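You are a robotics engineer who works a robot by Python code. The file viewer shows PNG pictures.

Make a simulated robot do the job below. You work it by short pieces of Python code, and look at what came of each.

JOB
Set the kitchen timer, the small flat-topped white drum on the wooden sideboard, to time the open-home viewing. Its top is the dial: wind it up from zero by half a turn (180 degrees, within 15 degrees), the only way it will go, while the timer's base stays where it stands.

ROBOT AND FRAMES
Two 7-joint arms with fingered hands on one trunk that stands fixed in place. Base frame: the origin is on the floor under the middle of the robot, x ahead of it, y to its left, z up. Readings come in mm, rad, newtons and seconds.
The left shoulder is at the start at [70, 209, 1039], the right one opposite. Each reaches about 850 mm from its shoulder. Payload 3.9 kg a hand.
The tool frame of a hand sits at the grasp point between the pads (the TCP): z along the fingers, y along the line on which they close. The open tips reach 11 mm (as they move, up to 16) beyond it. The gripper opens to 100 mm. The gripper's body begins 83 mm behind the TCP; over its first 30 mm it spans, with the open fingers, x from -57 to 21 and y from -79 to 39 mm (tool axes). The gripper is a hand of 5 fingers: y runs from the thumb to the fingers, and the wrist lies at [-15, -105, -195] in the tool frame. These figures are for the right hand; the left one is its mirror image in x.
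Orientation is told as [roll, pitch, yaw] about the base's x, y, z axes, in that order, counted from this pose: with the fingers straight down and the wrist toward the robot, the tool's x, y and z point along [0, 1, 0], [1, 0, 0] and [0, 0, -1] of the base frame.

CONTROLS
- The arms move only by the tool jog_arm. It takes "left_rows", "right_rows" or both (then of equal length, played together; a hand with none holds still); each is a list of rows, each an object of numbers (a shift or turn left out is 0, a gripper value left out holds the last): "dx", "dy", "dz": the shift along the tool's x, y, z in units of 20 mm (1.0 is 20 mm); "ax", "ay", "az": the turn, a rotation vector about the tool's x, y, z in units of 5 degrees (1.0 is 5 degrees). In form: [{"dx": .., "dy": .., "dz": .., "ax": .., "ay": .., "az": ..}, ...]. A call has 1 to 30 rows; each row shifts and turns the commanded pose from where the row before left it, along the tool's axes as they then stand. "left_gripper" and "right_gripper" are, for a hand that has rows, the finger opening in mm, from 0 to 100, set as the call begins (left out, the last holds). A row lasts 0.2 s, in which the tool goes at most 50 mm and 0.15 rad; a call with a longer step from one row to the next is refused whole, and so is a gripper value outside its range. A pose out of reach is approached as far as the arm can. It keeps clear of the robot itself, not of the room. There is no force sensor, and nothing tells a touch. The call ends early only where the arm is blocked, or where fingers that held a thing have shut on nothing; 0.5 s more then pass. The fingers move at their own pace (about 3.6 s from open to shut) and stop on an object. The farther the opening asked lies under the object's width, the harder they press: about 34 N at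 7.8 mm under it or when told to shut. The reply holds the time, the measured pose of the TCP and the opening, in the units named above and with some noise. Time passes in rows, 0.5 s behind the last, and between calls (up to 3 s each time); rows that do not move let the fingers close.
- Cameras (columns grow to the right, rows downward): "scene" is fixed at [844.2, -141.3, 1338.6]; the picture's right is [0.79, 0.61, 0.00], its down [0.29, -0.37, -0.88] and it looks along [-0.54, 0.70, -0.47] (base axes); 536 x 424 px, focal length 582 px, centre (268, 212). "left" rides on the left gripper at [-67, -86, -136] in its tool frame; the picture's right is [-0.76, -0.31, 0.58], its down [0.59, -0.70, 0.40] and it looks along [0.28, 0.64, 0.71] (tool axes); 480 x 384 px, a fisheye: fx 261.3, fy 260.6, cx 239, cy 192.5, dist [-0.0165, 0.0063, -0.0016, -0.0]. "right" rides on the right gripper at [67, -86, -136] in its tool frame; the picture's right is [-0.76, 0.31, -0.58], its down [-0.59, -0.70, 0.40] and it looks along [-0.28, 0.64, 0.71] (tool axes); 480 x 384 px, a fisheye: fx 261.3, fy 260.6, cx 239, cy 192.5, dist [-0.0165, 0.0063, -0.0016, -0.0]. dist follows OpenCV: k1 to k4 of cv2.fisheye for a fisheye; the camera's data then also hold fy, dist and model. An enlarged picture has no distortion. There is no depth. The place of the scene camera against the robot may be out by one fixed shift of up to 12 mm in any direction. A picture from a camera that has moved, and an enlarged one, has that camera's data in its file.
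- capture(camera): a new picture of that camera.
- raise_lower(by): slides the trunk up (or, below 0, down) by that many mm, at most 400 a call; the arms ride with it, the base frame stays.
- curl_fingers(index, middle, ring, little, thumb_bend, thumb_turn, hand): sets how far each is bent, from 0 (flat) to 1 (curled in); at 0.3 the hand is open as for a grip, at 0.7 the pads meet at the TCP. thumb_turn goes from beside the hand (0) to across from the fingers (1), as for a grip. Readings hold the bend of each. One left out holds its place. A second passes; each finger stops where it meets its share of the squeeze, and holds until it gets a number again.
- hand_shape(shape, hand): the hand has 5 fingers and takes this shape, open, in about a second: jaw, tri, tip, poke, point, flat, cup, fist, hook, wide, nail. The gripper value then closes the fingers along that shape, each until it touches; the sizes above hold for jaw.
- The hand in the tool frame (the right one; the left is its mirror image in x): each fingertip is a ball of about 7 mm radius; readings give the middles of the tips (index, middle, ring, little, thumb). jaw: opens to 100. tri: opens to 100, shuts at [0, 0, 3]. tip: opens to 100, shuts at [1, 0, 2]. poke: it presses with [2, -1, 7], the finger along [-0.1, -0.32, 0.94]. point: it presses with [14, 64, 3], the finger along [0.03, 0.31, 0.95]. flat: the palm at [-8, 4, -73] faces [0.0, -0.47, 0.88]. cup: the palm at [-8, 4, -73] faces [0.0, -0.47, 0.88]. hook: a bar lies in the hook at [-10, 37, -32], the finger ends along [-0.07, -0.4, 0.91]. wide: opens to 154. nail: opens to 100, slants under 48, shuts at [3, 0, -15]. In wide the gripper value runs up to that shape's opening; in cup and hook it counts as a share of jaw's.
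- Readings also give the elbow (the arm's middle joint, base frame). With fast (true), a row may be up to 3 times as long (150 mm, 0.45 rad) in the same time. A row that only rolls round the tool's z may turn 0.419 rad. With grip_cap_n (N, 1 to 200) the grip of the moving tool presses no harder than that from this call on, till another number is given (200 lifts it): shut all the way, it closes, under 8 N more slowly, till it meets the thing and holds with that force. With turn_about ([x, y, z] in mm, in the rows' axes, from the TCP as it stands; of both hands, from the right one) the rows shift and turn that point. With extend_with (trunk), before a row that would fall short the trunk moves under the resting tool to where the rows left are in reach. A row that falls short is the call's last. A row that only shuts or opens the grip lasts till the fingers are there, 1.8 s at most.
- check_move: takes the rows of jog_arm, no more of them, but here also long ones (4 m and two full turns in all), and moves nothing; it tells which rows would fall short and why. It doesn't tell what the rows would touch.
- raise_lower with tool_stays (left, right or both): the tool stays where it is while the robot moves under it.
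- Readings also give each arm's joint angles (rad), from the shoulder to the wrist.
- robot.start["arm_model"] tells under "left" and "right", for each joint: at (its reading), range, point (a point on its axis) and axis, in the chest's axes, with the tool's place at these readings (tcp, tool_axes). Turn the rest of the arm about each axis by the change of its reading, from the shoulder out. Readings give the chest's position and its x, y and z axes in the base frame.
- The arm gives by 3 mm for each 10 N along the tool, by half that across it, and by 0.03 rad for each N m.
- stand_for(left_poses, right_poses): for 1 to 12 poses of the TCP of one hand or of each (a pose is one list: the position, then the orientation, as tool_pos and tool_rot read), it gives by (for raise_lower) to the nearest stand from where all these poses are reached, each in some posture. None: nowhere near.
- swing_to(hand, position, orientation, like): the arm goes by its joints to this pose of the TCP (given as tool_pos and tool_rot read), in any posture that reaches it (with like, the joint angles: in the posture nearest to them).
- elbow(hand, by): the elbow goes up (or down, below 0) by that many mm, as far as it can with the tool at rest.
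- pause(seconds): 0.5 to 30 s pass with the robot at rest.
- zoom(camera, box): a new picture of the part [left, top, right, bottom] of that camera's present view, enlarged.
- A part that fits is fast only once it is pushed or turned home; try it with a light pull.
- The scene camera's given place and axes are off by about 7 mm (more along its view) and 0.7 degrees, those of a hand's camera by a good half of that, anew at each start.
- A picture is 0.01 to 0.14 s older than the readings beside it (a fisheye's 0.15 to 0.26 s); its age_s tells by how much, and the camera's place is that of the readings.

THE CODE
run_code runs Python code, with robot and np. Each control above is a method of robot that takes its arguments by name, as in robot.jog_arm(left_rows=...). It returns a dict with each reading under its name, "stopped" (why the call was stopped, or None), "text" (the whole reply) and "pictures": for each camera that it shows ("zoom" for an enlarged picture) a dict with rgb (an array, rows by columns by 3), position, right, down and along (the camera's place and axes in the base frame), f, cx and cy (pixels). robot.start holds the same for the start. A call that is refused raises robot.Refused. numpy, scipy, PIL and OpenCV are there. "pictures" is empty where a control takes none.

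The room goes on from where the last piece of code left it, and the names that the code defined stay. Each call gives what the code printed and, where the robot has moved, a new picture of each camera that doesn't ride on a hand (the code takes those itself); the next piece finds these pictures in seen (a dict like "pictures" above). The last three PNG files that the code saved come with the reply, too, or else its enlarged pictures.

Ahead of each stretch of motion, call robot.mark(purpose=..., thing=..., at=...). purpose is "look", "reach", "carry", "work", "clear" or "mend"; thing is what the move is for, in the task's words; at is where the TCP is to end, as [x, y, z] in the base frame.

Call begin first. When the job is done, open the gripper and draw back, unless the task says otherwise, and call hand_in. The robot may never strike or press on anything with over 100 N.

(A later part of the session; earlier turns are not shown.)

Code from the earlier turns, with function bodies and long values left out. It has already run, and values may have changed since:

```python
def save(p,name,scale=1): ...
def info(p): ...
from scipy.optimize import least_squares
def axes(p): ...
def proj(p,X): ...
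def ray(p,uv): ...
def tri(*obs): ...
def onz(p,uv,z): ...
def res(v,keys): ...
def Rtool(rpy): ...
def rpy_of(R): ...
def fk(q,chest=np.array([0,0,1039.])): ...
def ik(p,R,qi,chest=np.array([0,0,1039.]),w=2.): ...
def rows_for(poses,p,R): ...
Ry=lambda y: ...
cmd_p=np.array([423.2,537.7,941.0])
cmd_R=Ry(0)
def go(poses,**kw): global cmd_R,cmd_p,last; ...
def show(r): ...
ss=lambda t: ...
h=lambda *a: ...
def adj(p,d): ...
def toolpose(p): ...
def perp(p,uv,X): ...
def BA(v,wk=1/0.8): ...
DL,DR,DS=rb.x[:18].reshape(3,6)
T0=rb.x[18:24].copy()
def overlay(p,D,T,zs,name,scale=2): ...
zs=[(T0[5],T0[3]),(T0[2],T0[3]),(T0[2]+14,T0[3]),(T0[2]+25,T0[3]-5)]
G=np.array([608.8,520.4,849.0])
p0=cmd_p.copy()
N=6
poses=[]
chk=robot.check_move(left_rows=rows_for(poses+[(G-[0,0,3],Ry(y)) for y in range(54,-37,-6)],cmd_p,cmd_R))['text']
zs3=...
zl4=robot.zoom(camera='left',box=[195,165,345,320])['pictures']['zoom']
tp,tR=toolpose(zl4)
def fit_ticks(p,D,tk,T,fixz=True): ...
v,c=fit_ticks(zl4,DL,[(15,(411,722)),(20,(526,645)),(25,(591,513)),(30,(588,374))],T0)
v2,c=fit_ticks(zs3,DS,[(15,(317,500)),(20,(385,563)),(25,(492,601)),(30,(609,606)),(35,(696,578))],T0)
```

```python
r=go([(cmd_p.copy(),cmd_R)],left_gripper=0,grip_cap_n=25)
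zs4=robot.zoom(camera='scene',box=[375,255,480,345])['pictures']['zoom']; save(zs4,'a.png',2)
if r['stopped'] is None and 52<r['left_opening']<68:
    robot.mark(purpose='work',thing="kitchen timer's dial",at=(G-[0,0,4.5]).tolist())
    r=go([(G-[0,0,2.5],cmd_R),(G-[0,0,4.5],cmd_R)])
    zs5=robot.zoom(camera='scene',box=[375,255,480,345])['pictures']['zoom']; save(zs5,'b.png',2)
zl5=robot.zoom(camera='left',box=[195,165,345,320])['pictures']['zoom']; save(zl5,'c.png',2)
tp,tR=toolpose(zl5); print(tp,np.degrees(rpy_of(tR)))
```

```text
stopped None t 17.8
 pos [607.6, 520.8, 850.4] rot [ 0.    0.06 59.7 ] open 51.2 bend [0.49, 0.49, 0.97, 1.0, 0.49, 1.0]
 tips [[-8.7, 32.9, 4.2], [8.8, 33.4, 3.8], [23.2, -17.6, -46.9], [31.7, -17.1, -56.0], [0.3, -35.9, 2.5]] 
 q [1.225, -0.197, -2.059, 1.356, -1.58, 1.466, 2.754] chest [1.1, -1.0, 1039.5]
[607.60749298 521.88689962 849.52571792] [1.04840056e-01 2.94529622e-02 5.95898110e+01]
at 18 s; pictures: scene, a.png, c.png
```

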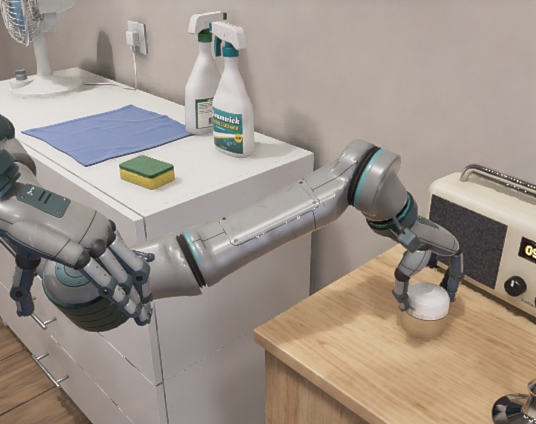

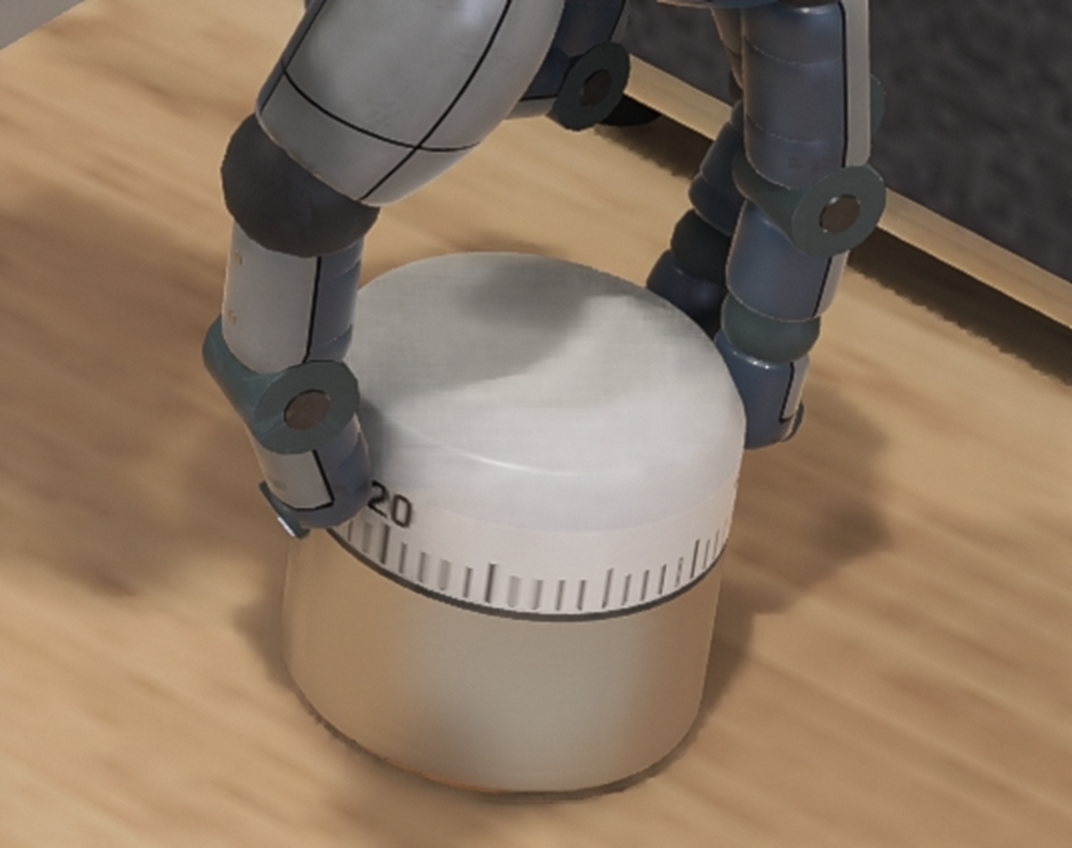

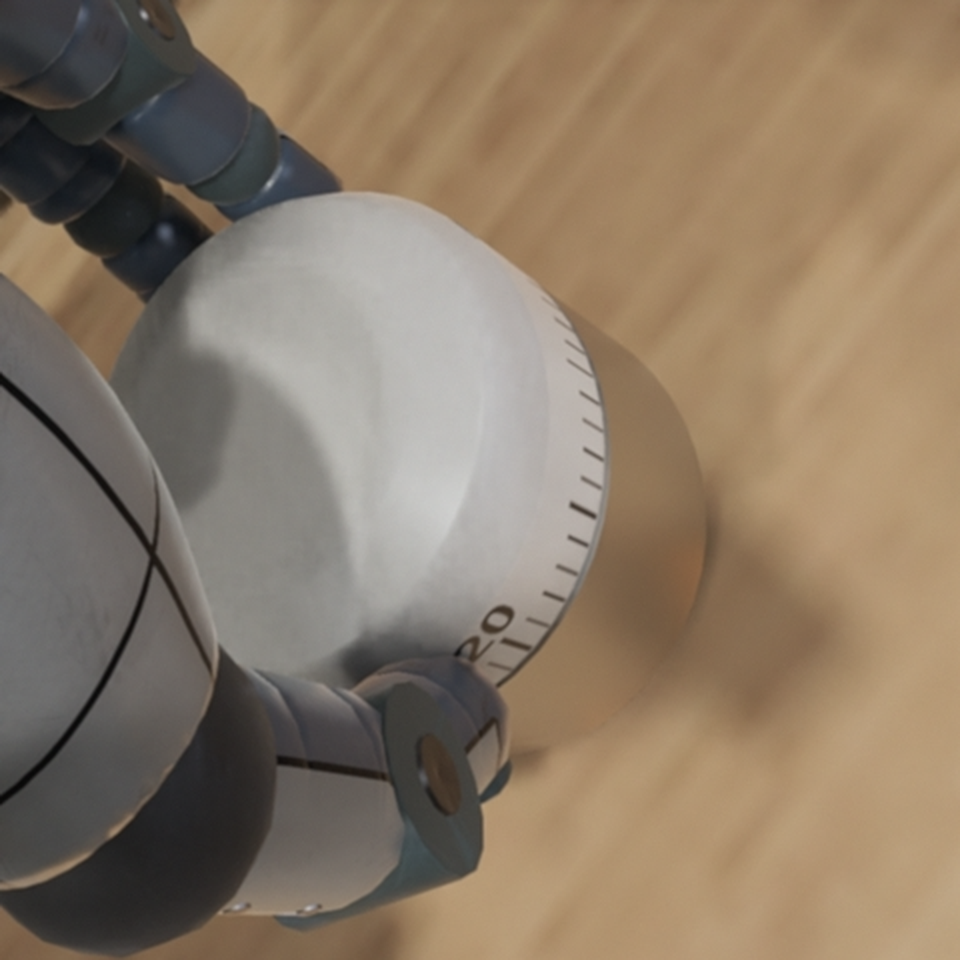

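```python
robot.mark(purpose='work',thing="kitchen timer's dial",at=(G-[0,0,4.5]).tolist())
r=go([(G-[0,0,2.5],cmd_R),(G-[0,0,4.5],cmd_R)])
zs5=robot.zoom(camera='scene',box=[375,255,480,345])['pictures']['zoom']; save(zs5,'b.png',2)
zl5=robot.zoom(camera='left',box=[195,165,345,320])['pictures']['zoom']; save(zl5,'c.png',2)
tp,tR=toolpose(zl5); print(tp,np.degrees(rpy_of(tR)))
def ramp(n,k=3):
    w=np.minimum(1,np.minimum(np.arange(1,n+1),np.arange(n,0,-1))/k); return np.cumsum(w)/w.sum()
turn=[(cmd_p.copy(),Ry(60-91*s)) for s in ramp(14)]
print(robot.check_move(left_rows=rows_for(turn,cmd_p,cmd_R))['text'])
```

```text
stopped None t 18.7
 pos [607.5, 520.7, 850.0] rot [ 0.   -0.06 59.82] open 50.6 bend [0.49, 0.49, 1.0, 1.0, 0.5, 1.0]
 tips [[-8.7, 32.9, 4.2], [8.8, 33.4, 3.8], [23.1, -20.4, -54.0], [31.4, -17.0, -62.1], [0.3, -35.9, 2.5]] 
 q [1.225, -0.197, -2.058, 1.354, -1.578, 1.461, 2.759] chest [-1.5, -1.0, 1039.2]
[607.5406172  521.69024819 849.10441005] [ 7.90307662e-02 -4.33622987e-02  5.96464746e+01]
every row is in reach
left fingertips at the last pose, as now bent (base frame): [[632.0, 496.0, 841.0], [642.0, 511.0, 841.0], [603.0, 551.0, 899.0], [611.0, 557.0, 907.0], [578.0, 539.0, 842.0]]
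at 19 s; pictures: scene, b.png, c.png
```

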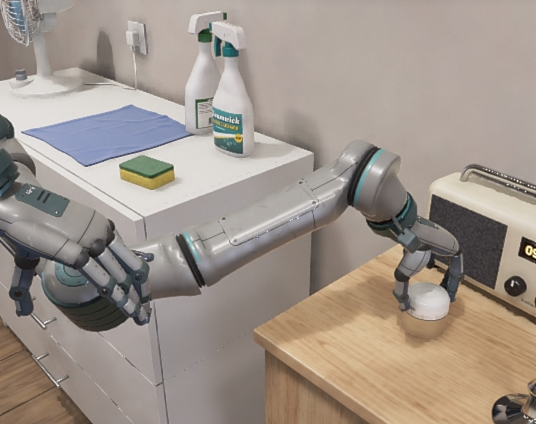

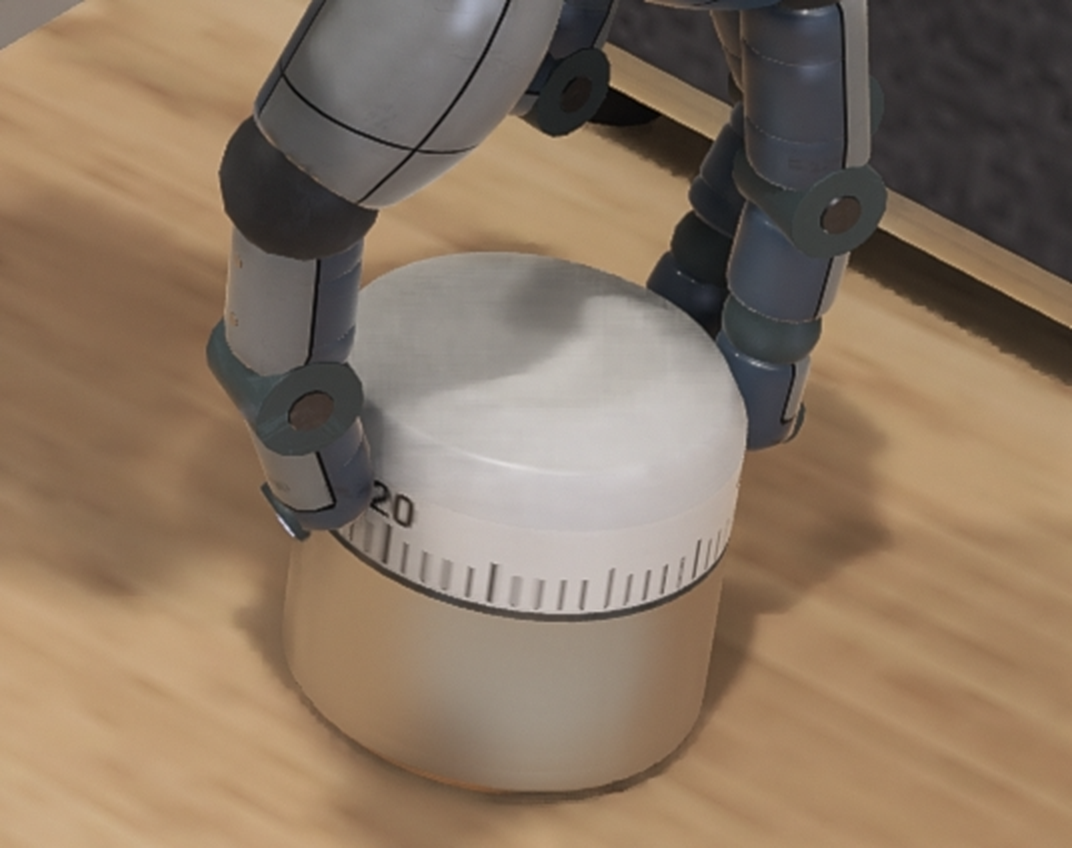

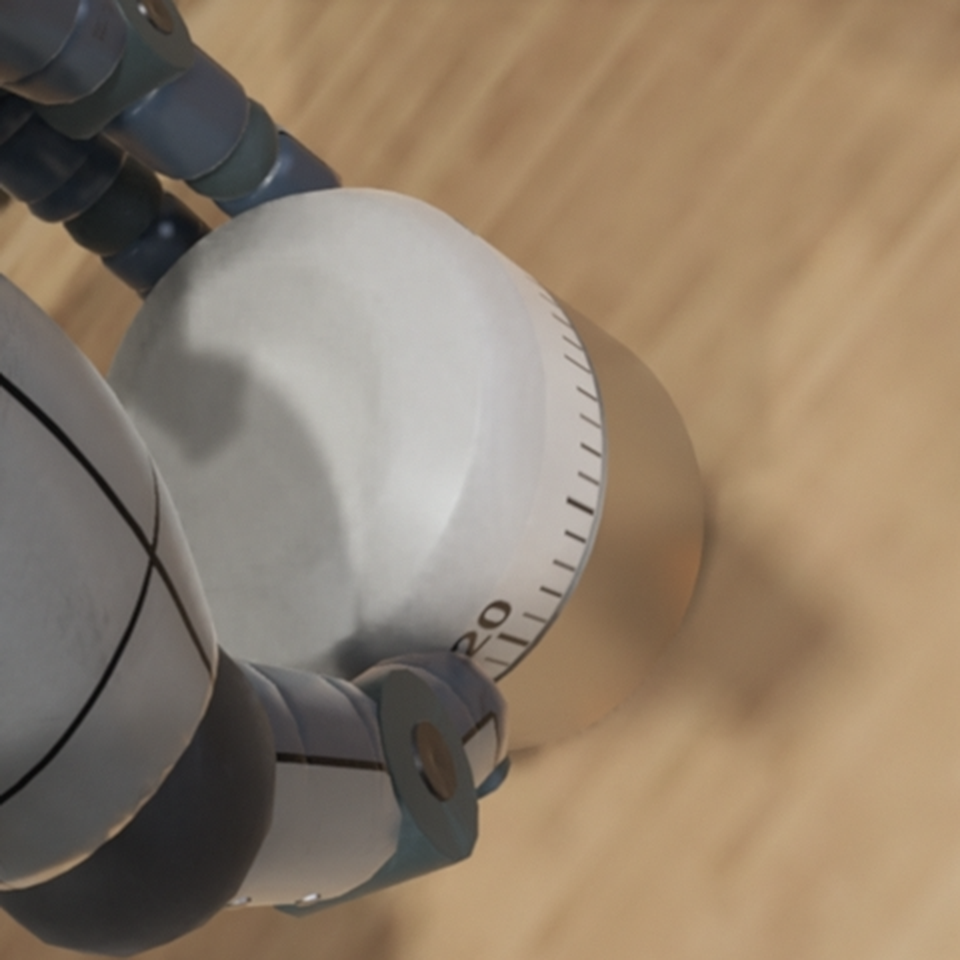

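```python
robot.mark(purpose='work',thing="kitchen timer's dial",at=cmd_p.tolist())
r=go(turn); print(r['left_elbow'])
zs6=robot.zoom(camera='scene',box=[375,255,480,345])['pictures']['zoom']; overlay(zs6,DS,T0,zs[:1],'a.png')
zl6=robot.zoom(camera='left',box=[195,165,345,320])['pictures']['zoom']; save(zl6,'b.png',2)
zr6=robot.zoom(camera='right',box=[148,20,228,88])['pictures']['zoom']; overlay(zr6,DR,T0,zs[:1],'c.png')
tp,tR=toolpose(zl6); print(tp,np.degrees(rpy_of(tR)))
```

```text
stopped None t 21.8
 pos [608.4, 520.2, 850.4] rot [  0.17   0.17 -30.65] open 50.5 bend [0.49, 0.49, 1.0, 1.0, 0.5, 1.0]
 tips [[-9.9, 33.8, 3.9], [8.8, 33.4, 3.8], [22.6, -19.5, -55.1], [30.4, -16.6, -62.7], [-0.6, -35.4, 3.2]] 
 q [1.396, 0.255, -1.89, 0.862, -1.279, 2.117, 0.916] chest [-1.3, -1.3, 1039.5]
[339.7, 309.4, 1004.0]
[608.47418664 519.64234809 848.74857723] [  0.20767126   0.09448993 -30.80317257]
at 22 s; pictures: scene, a.png, b.png, c.png
```

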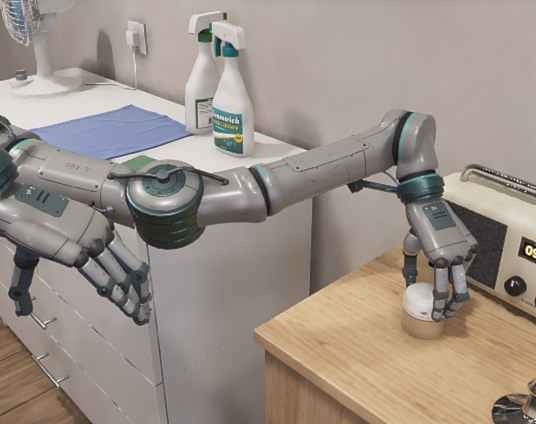

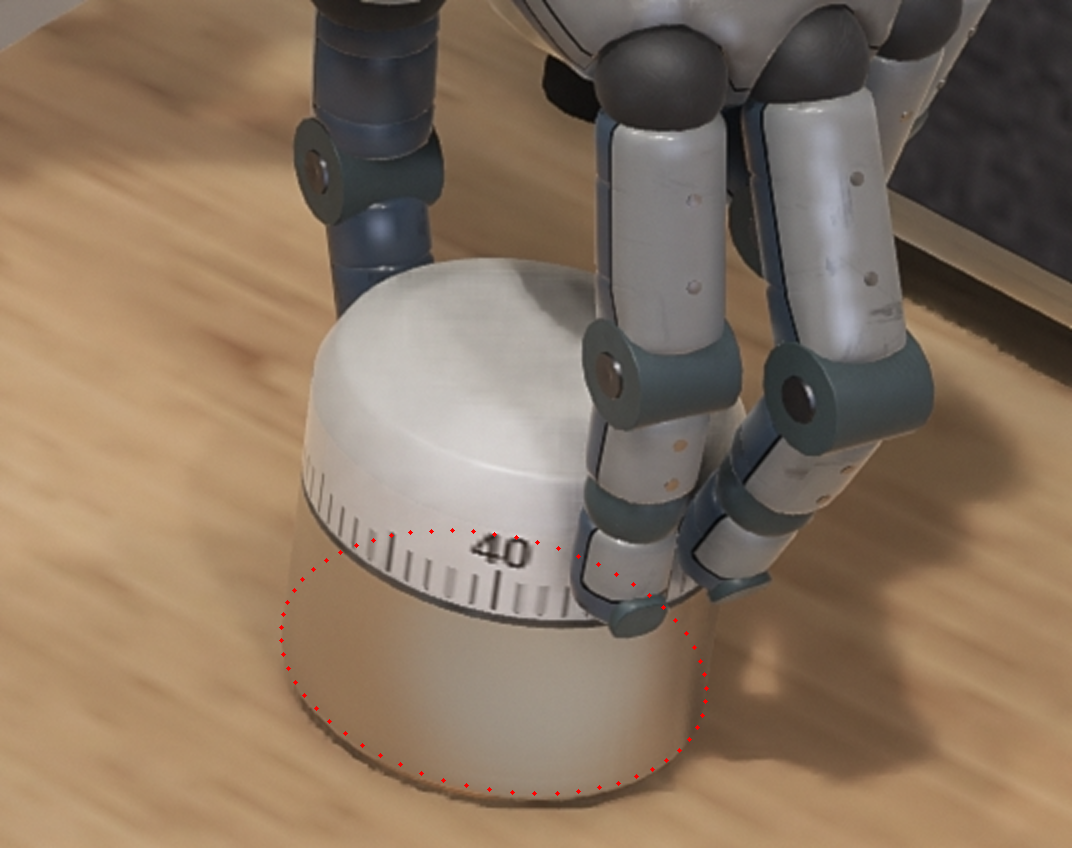

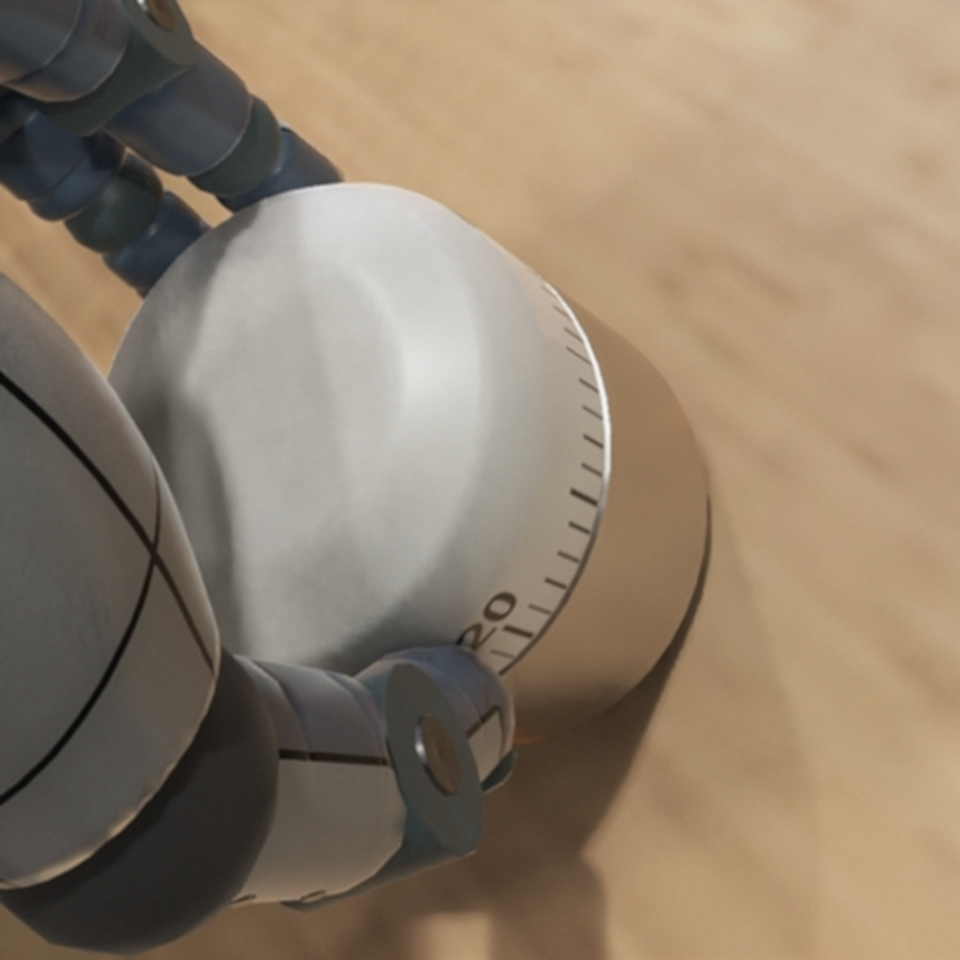

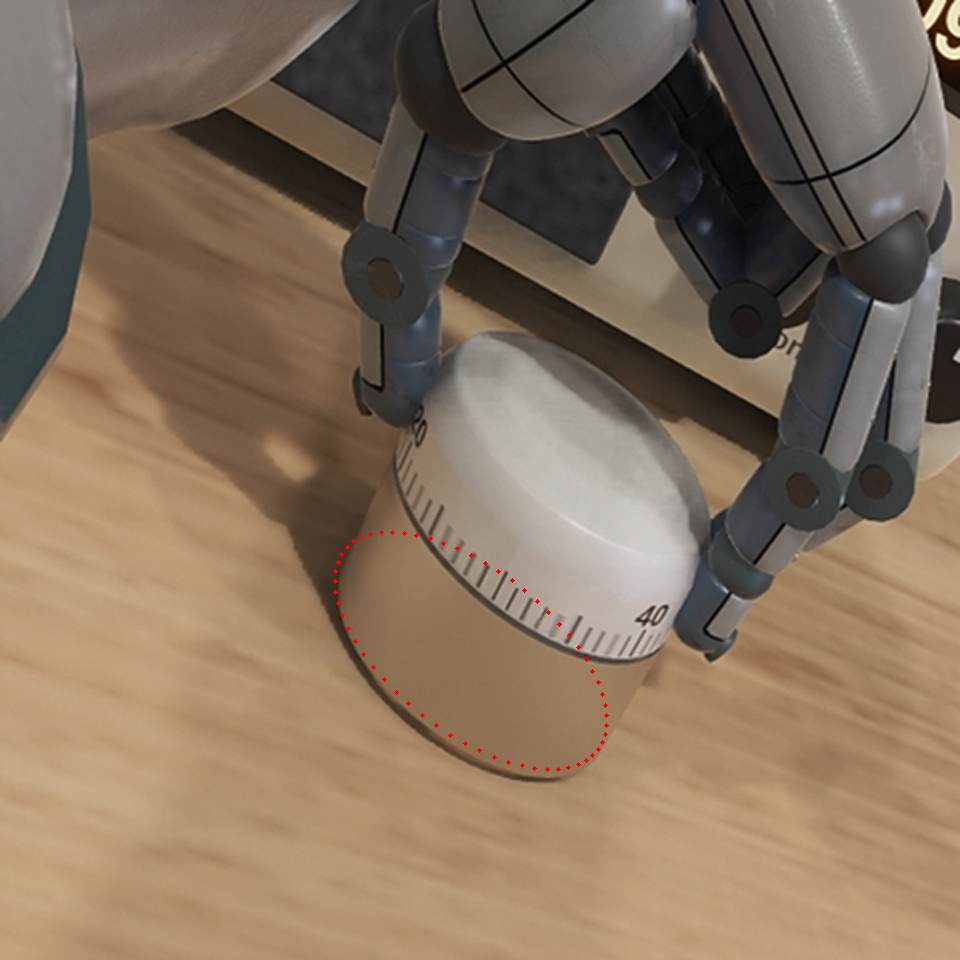

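```python
robot.mark(purpose='clear',thing="kitchen timer's dial",at=G.tolist())
r=go([(G.copy(),cmd_R)],left_gripper=86)
zs7=robot.zoom(camera='scene',box=[375,255,480,345])['pictures']['zoom']; overlay(zs7,DS,T0,zs[:1],'a.png')
zr7=robot.zoom(camera='right',box=[148,20,228,88])['pictures']['zoom']; overlay(zr7,DR,T0,zs[:1],'c.png')
zl7=robot.zoom(camera='left',box=[205,180,335,310])['pictures']['zoom']; save(zl7,'b.png',2)
tp,tR=toolpose(zl7); print(tp,np.degrees(rpy_of(tR)))
```

```text
stopped None t 22.4
 pos [607.6, 520.4, 849.0] rot [  0.29   0.23 -30.83] open 56.8 bend [0.46, 0.46, 1.0, 1.0, 0.48, 0.99]
 tips [[-10.1, 36.9, 4.3], [8.3, 35.1, 3.6], [22.9, -19.9, -53.9], [31.7, -17.1, -63.0], [-0.3, -37.6, 3.5]] 
 q [1.396, 0.251, -1.89, 0.871, -1.285, 2.126, 0.908] chest [0.1, 0.7, 1040.7]
[608.26700983 522.07063157 847.11516655] [  0.30471025   0.12595338 -30.96615263]
at 23 s; pictures: scene, a.png, c.png, b.png
```

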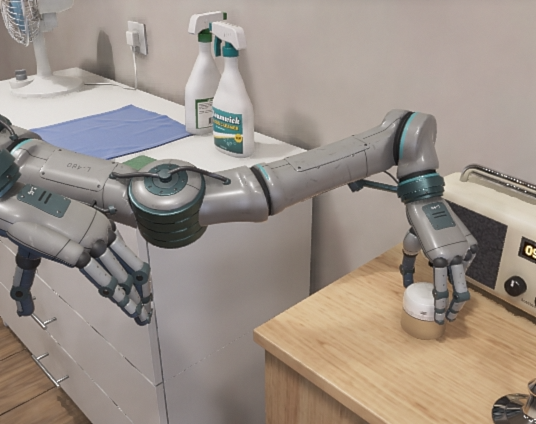

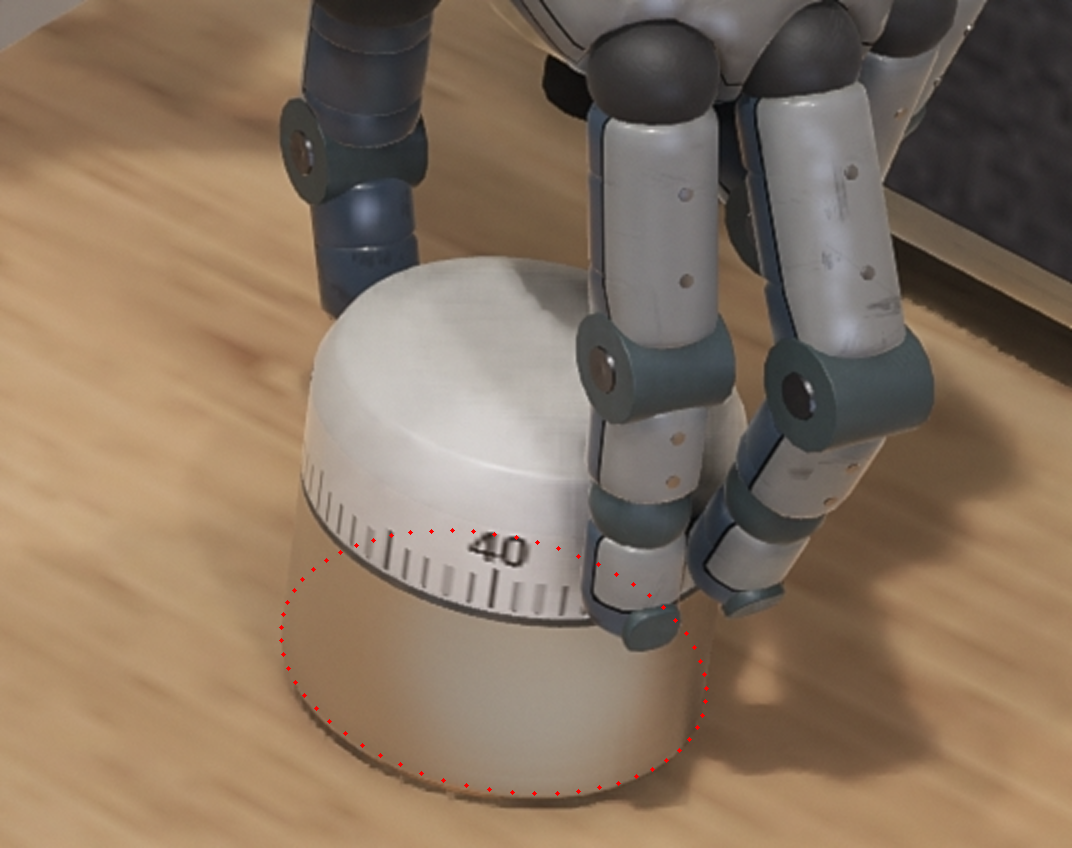

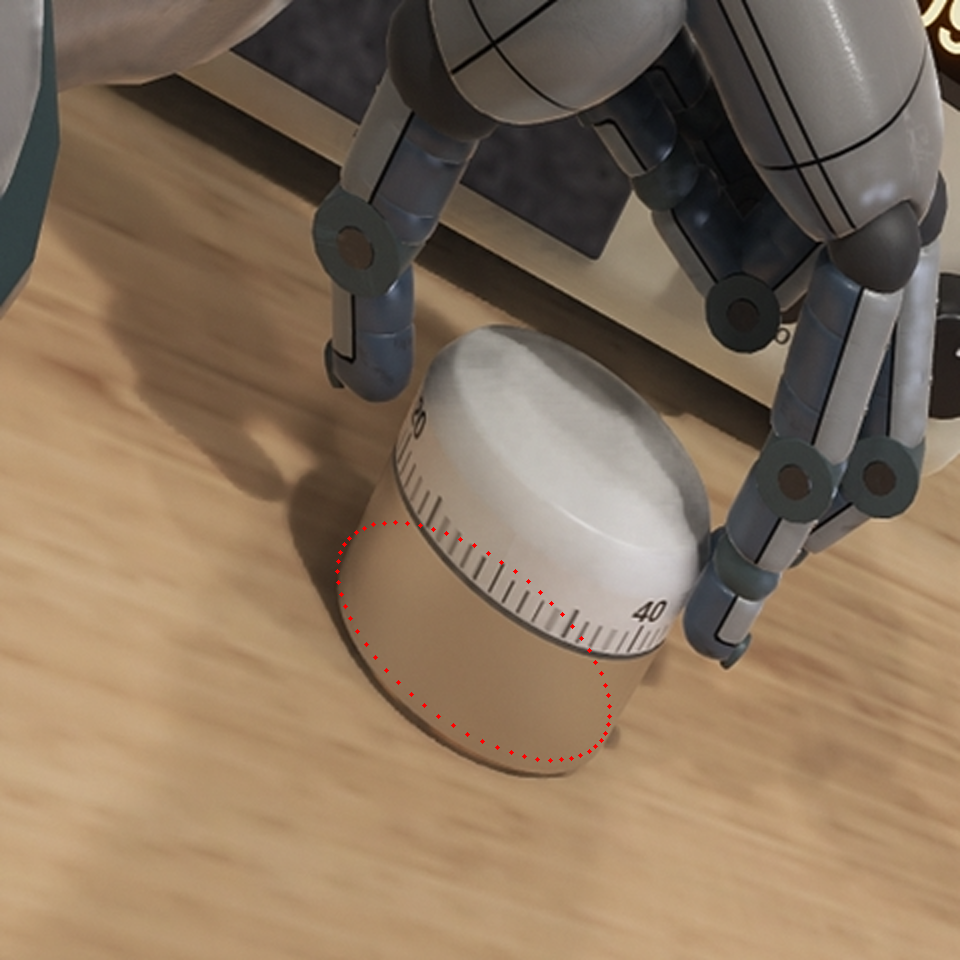

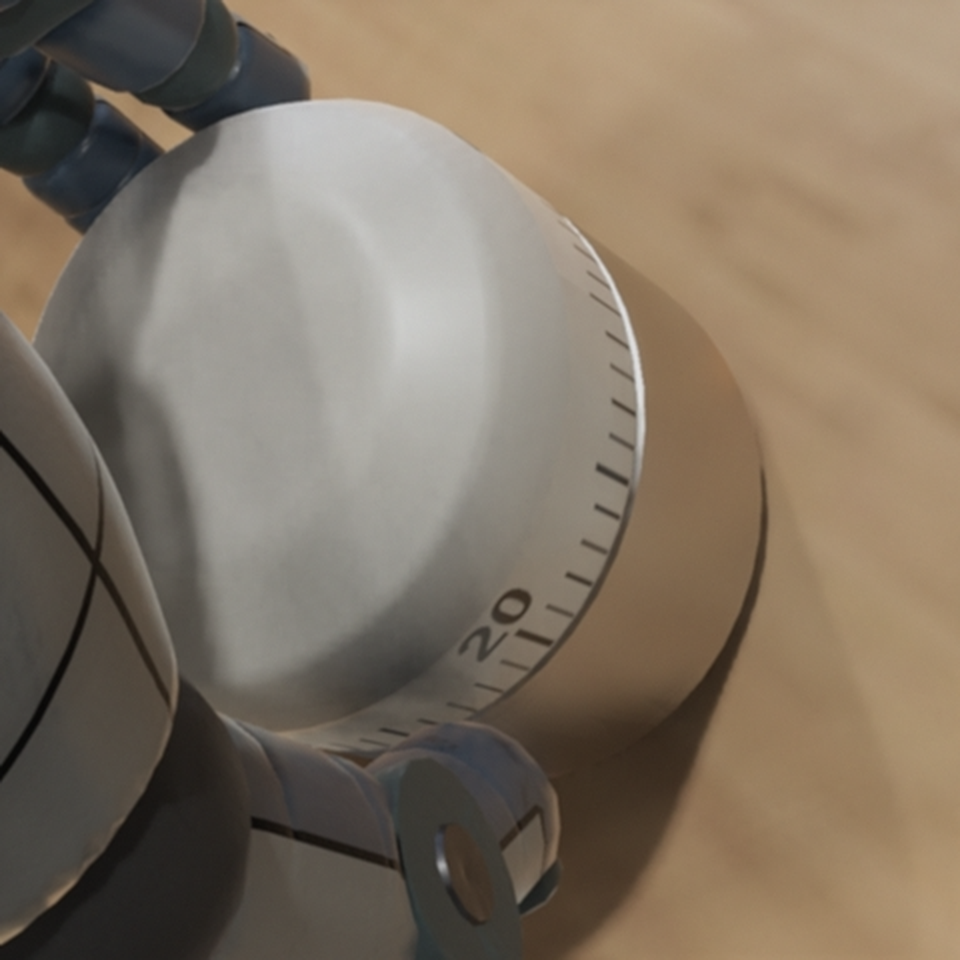

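```python
zl8=robot.zoom(camera='left',box=[205,180,335,310])['pictures']['zoom']; save(zl8,'b.png',2)
zs8=robot.zoom(camera='scene',box=[375,255,480,345])['pictures']['zoom']; save(zs8,'a.png',2)
tp,tR=toolpose(zl8); print(tp,np.degrees(rpy_of(tR)))
print(robot.check_move(left_rows=[{'dx':0}])['text'])
```

```text
[608.26700983 522.07063157 847.11516655] [  0.30471025   0.12595338 -30.96615263]
every row is in reach
left fingertips at the last pose, as now bent (base frame): [[646.0, 487.0, 848.0], [656.0, 502.0, 846.0], [604.0, 550.0, 900.0], [611.0, 557.0, 909.0], [565.0, 547.0, 847.0]]
at 23 s; pictures: scene, b.png, a.png
```

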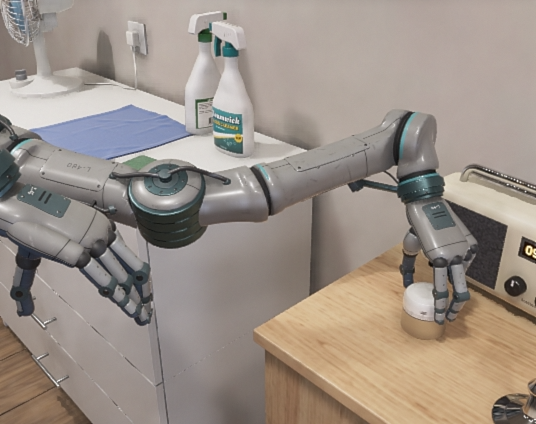

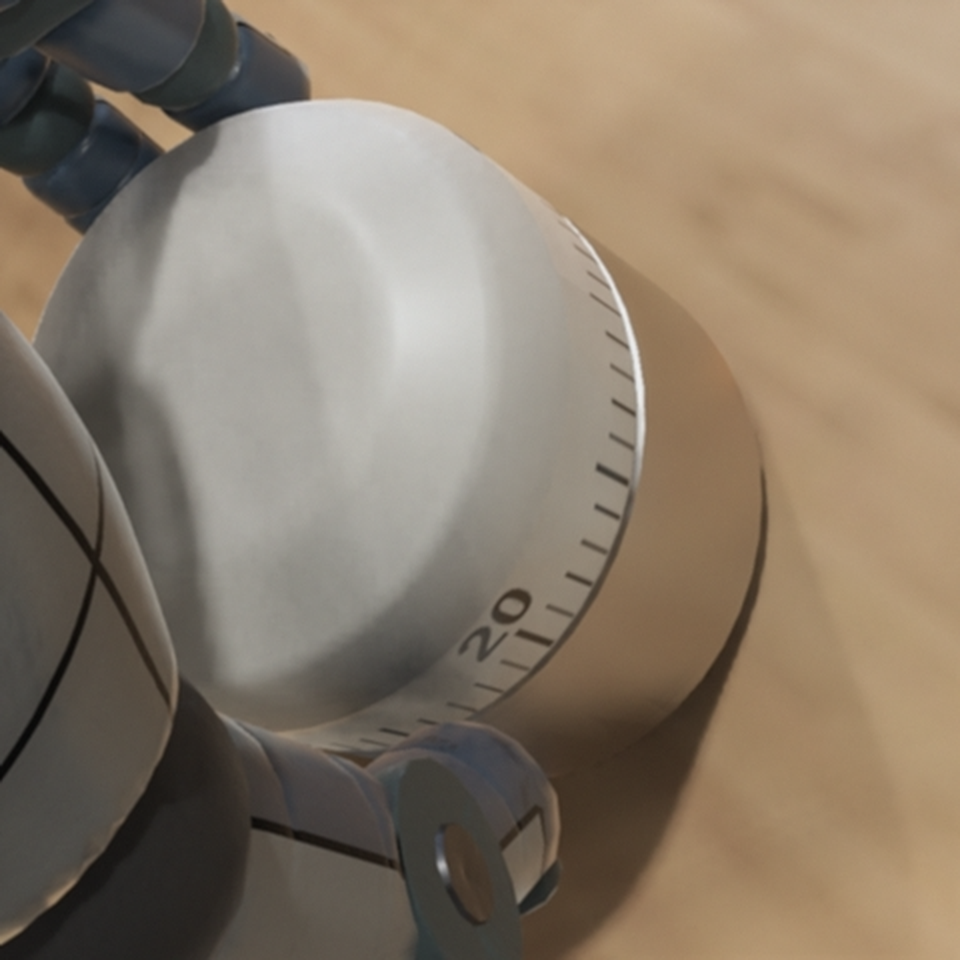

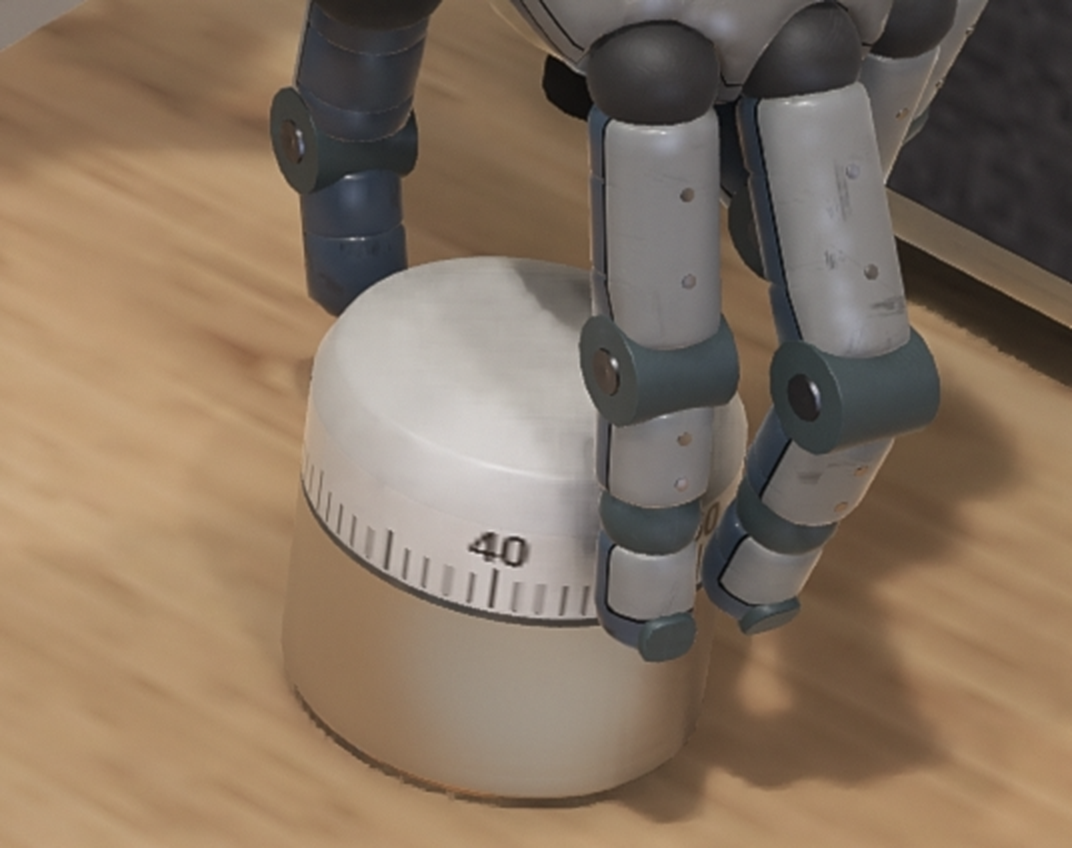

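```python
r=robot.pause(seconds=0.5); last=r; show(r)
zl8=robot.zoom(camera='left',box=[205,180,335,310])['pictures']['zoom']; save(zl8,'b.png',2)
zl9=robot.zoom(camera='left',box=[235,260,295,320])['pictures']['zoom']; save(zl9,'c.png',2)
zs8=robot.zoom(camera='scene',box=[375,255,480,345])['pictures']['zoom']; save(zs8,'a.png',2)
tp,tR=toolpose(zl8); print(tp,np.degrees(rpy_of(tR)))
```

```text
stopped None t 23.1
 pos [608.1, 521.3, 849.4] rot [  0.29   0.11 -30.94] open 80.2 bend [0.37, 0.35, 0.94, 0.97, 0.35, 0.98]
 tips [[-9.1, 49.5, 1.3], [8.9, 49.9, 3.8], [23.7, -17.2, -42.6], [33.6, -15.9, -51.5], [-0.4, -51.6, 2.5]] 
 q [1.396, 0.253, -1.89, 0.871, -1.283, 2.126, 0.906] chest [0.2, 0.9, 1040.8]
[608.42384175 521.62603636 847.35593379] [  0.31424069   0.1060474  -30.98727699]
at 25 s; pictures: scene, b.png, c.png, a.png
```

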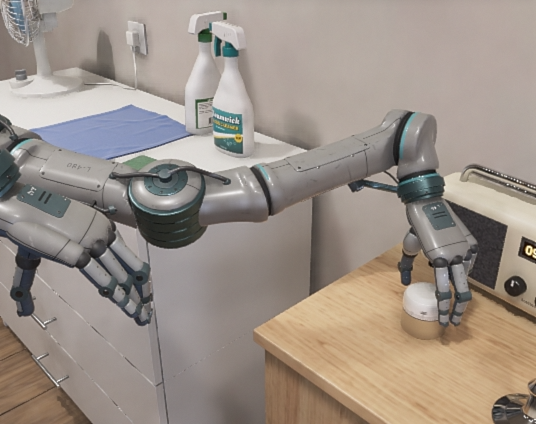

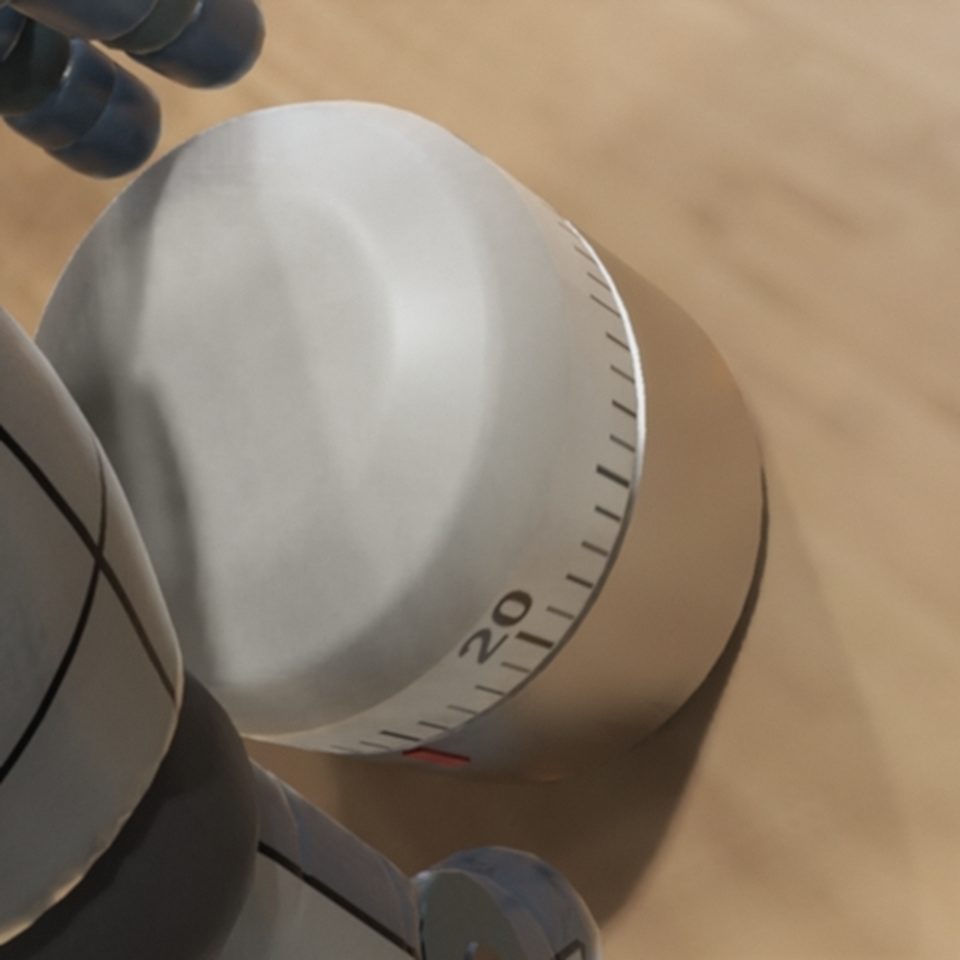

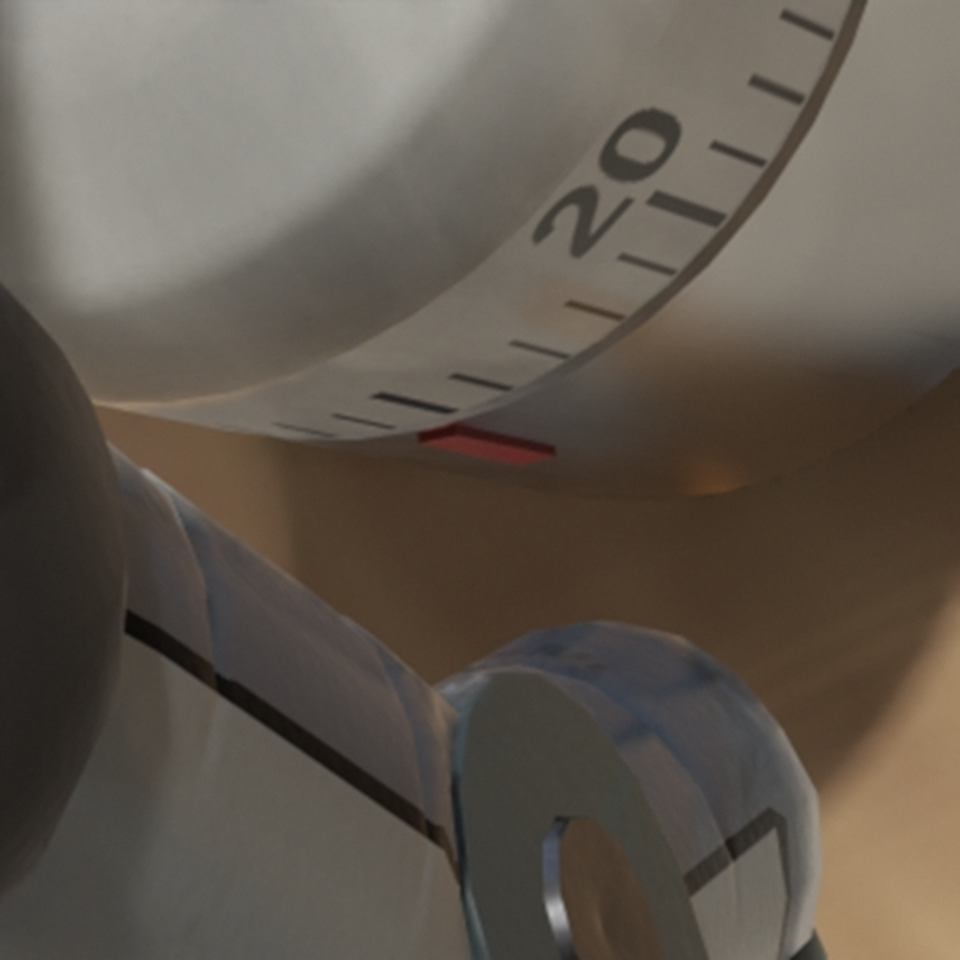

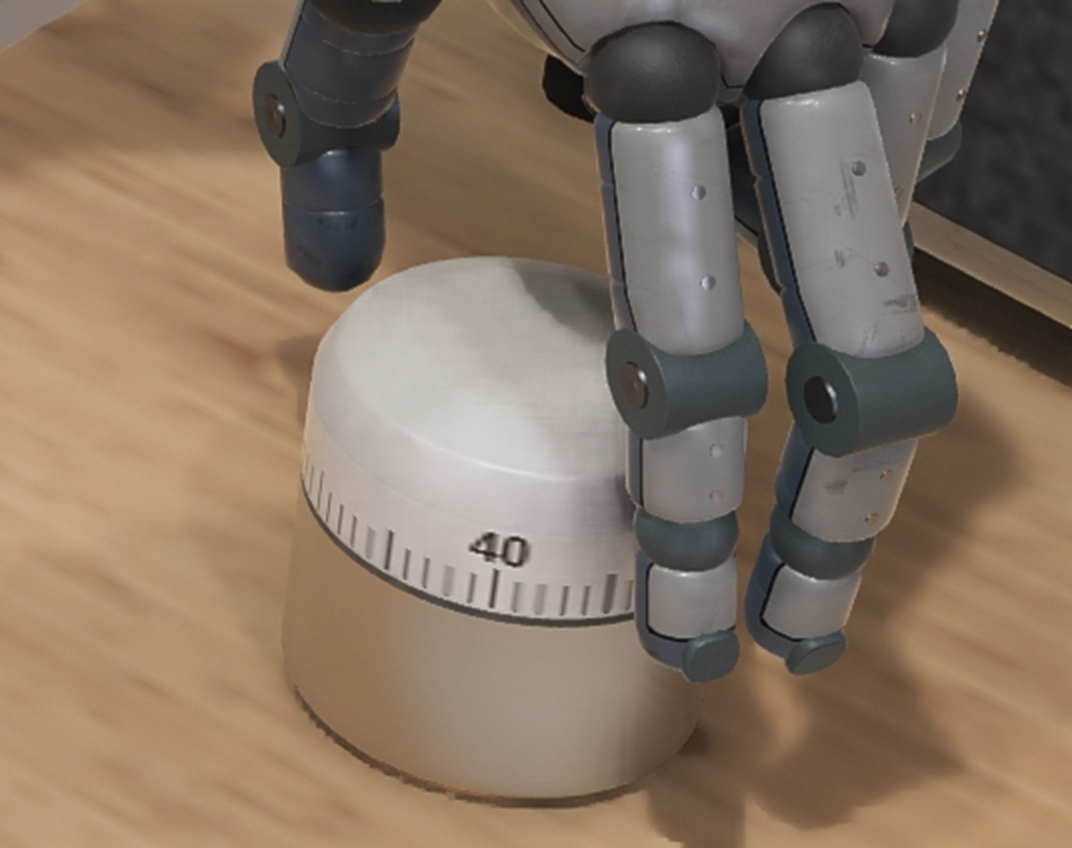

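```python
T1=T0.copy(); T1[4]=47
v3,c=fit_ticks(zs8,DS,[(30,(317,505)),(35,(386,568)),(40,(493,607)),(45,(610,612))],T1); print(v3,c,v3-v2)
G2=G+np.r_[np.clip((v3-v2)[:2],-2.5,2.5),0]; print(G2)
back=[(G+(G2-G)*s,Ry(-31+91*s)) for s in ramp(13)]
turn2=[(G2-[0,0,2.5],Ry(60)),(G2-[0,0,4.5],Ry(60))]+[(G2-[0,0,4.5],Ry(60-91.5*s)) for s in ramp(14)]
chk=robot.check_move(left_rows=rows_for(back+turn2,cmd_p,cmd_R))['text']; print(chk)
if chk.startswith('every row'):
    robot.mark(purpose='reach',thing="kitchen timer's dial",at=G2.tolist())
    r=go(back); print(r['left_elbow'],r['right_tool_pos'])
    if r['stopped'] is None and np.linalg.norm(np.array(r['left_tool_pos'])-G2)<3.5 and abs(np.degrees(r['left_tool_rot'][2])-60)<2:
        r=go([(cmd_p.copy(),cmd_R)],left_gripper=0,grip_cap_n=25)
zs9=robot.zoom(camera='scene',box=[375,255,480,345])['pictures']['zoom']; save(zs9,'a.png',2)
zl10=robot.zoom(camera='left',box=[195,165,345,320])['pictures']['zoom']; save(zl10,'b.png',2)
```

```text
[608.9610206  518.60236147 836.21302024  47.70273531] 1.2373543240714049 [  0.51627208  -1.18494782   0.10698928 -89.66613387]
[609.31627208 519.21505218 849.        ]
every row is in reach
left fingertips at the last pose, as now bent (base frame): [[646.0, 486.0, 843.0], [657.0, 501.0, 841.0], [607.0, 549.0, 886.0], [613.0, 556.0, 894.0], [566.0, 546.0, 842.0]]
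stopped None t 29.8
 pos [608.7, 520.0, 851.0] rot [-0.34  0.   60.1 ] open 79.8 bend [0.37, 0.35, 0.94, 0.96, 0.35, 0.98]
 tips [[-9.1, 49.5, 1.3], [8.9, 49.9, 3.8], [24.6, -16.4, -41.6], [33.1, -15.4, -48.5], [-0.4, -51.6, 2.5]] 
 q [1.22, -0.199, -2.066, 1.358, -1.576, 1.466, 2.768] chest [-0.4, 0.4, 1038.7]
[345.4, 175.7, 953.1] [416.4, 120.4, 992.6]
stopped None t 32.2
 pos [608.4, 519.7, 851.5] rot [-0.23  0.   60.05] open 48.3 bend [0.51, 0.5, 0.98, 1.0, 0.49, 1.0]
 tips [[-9.9, 31.3, 3.6], [9.3, 31.7, 3.7], [23.2, -18.6, -48.1], [30.3, -18.2, -57.6], [-0.5, -38.5, 3.3]] 
 q [1.222, -0.199, -2.066, 1.358, -1.576, 1.47, 2.765] chest [-0.6, 0.2, 1038.8]
at 32 s; pictures: scene, a.png, b.png
```

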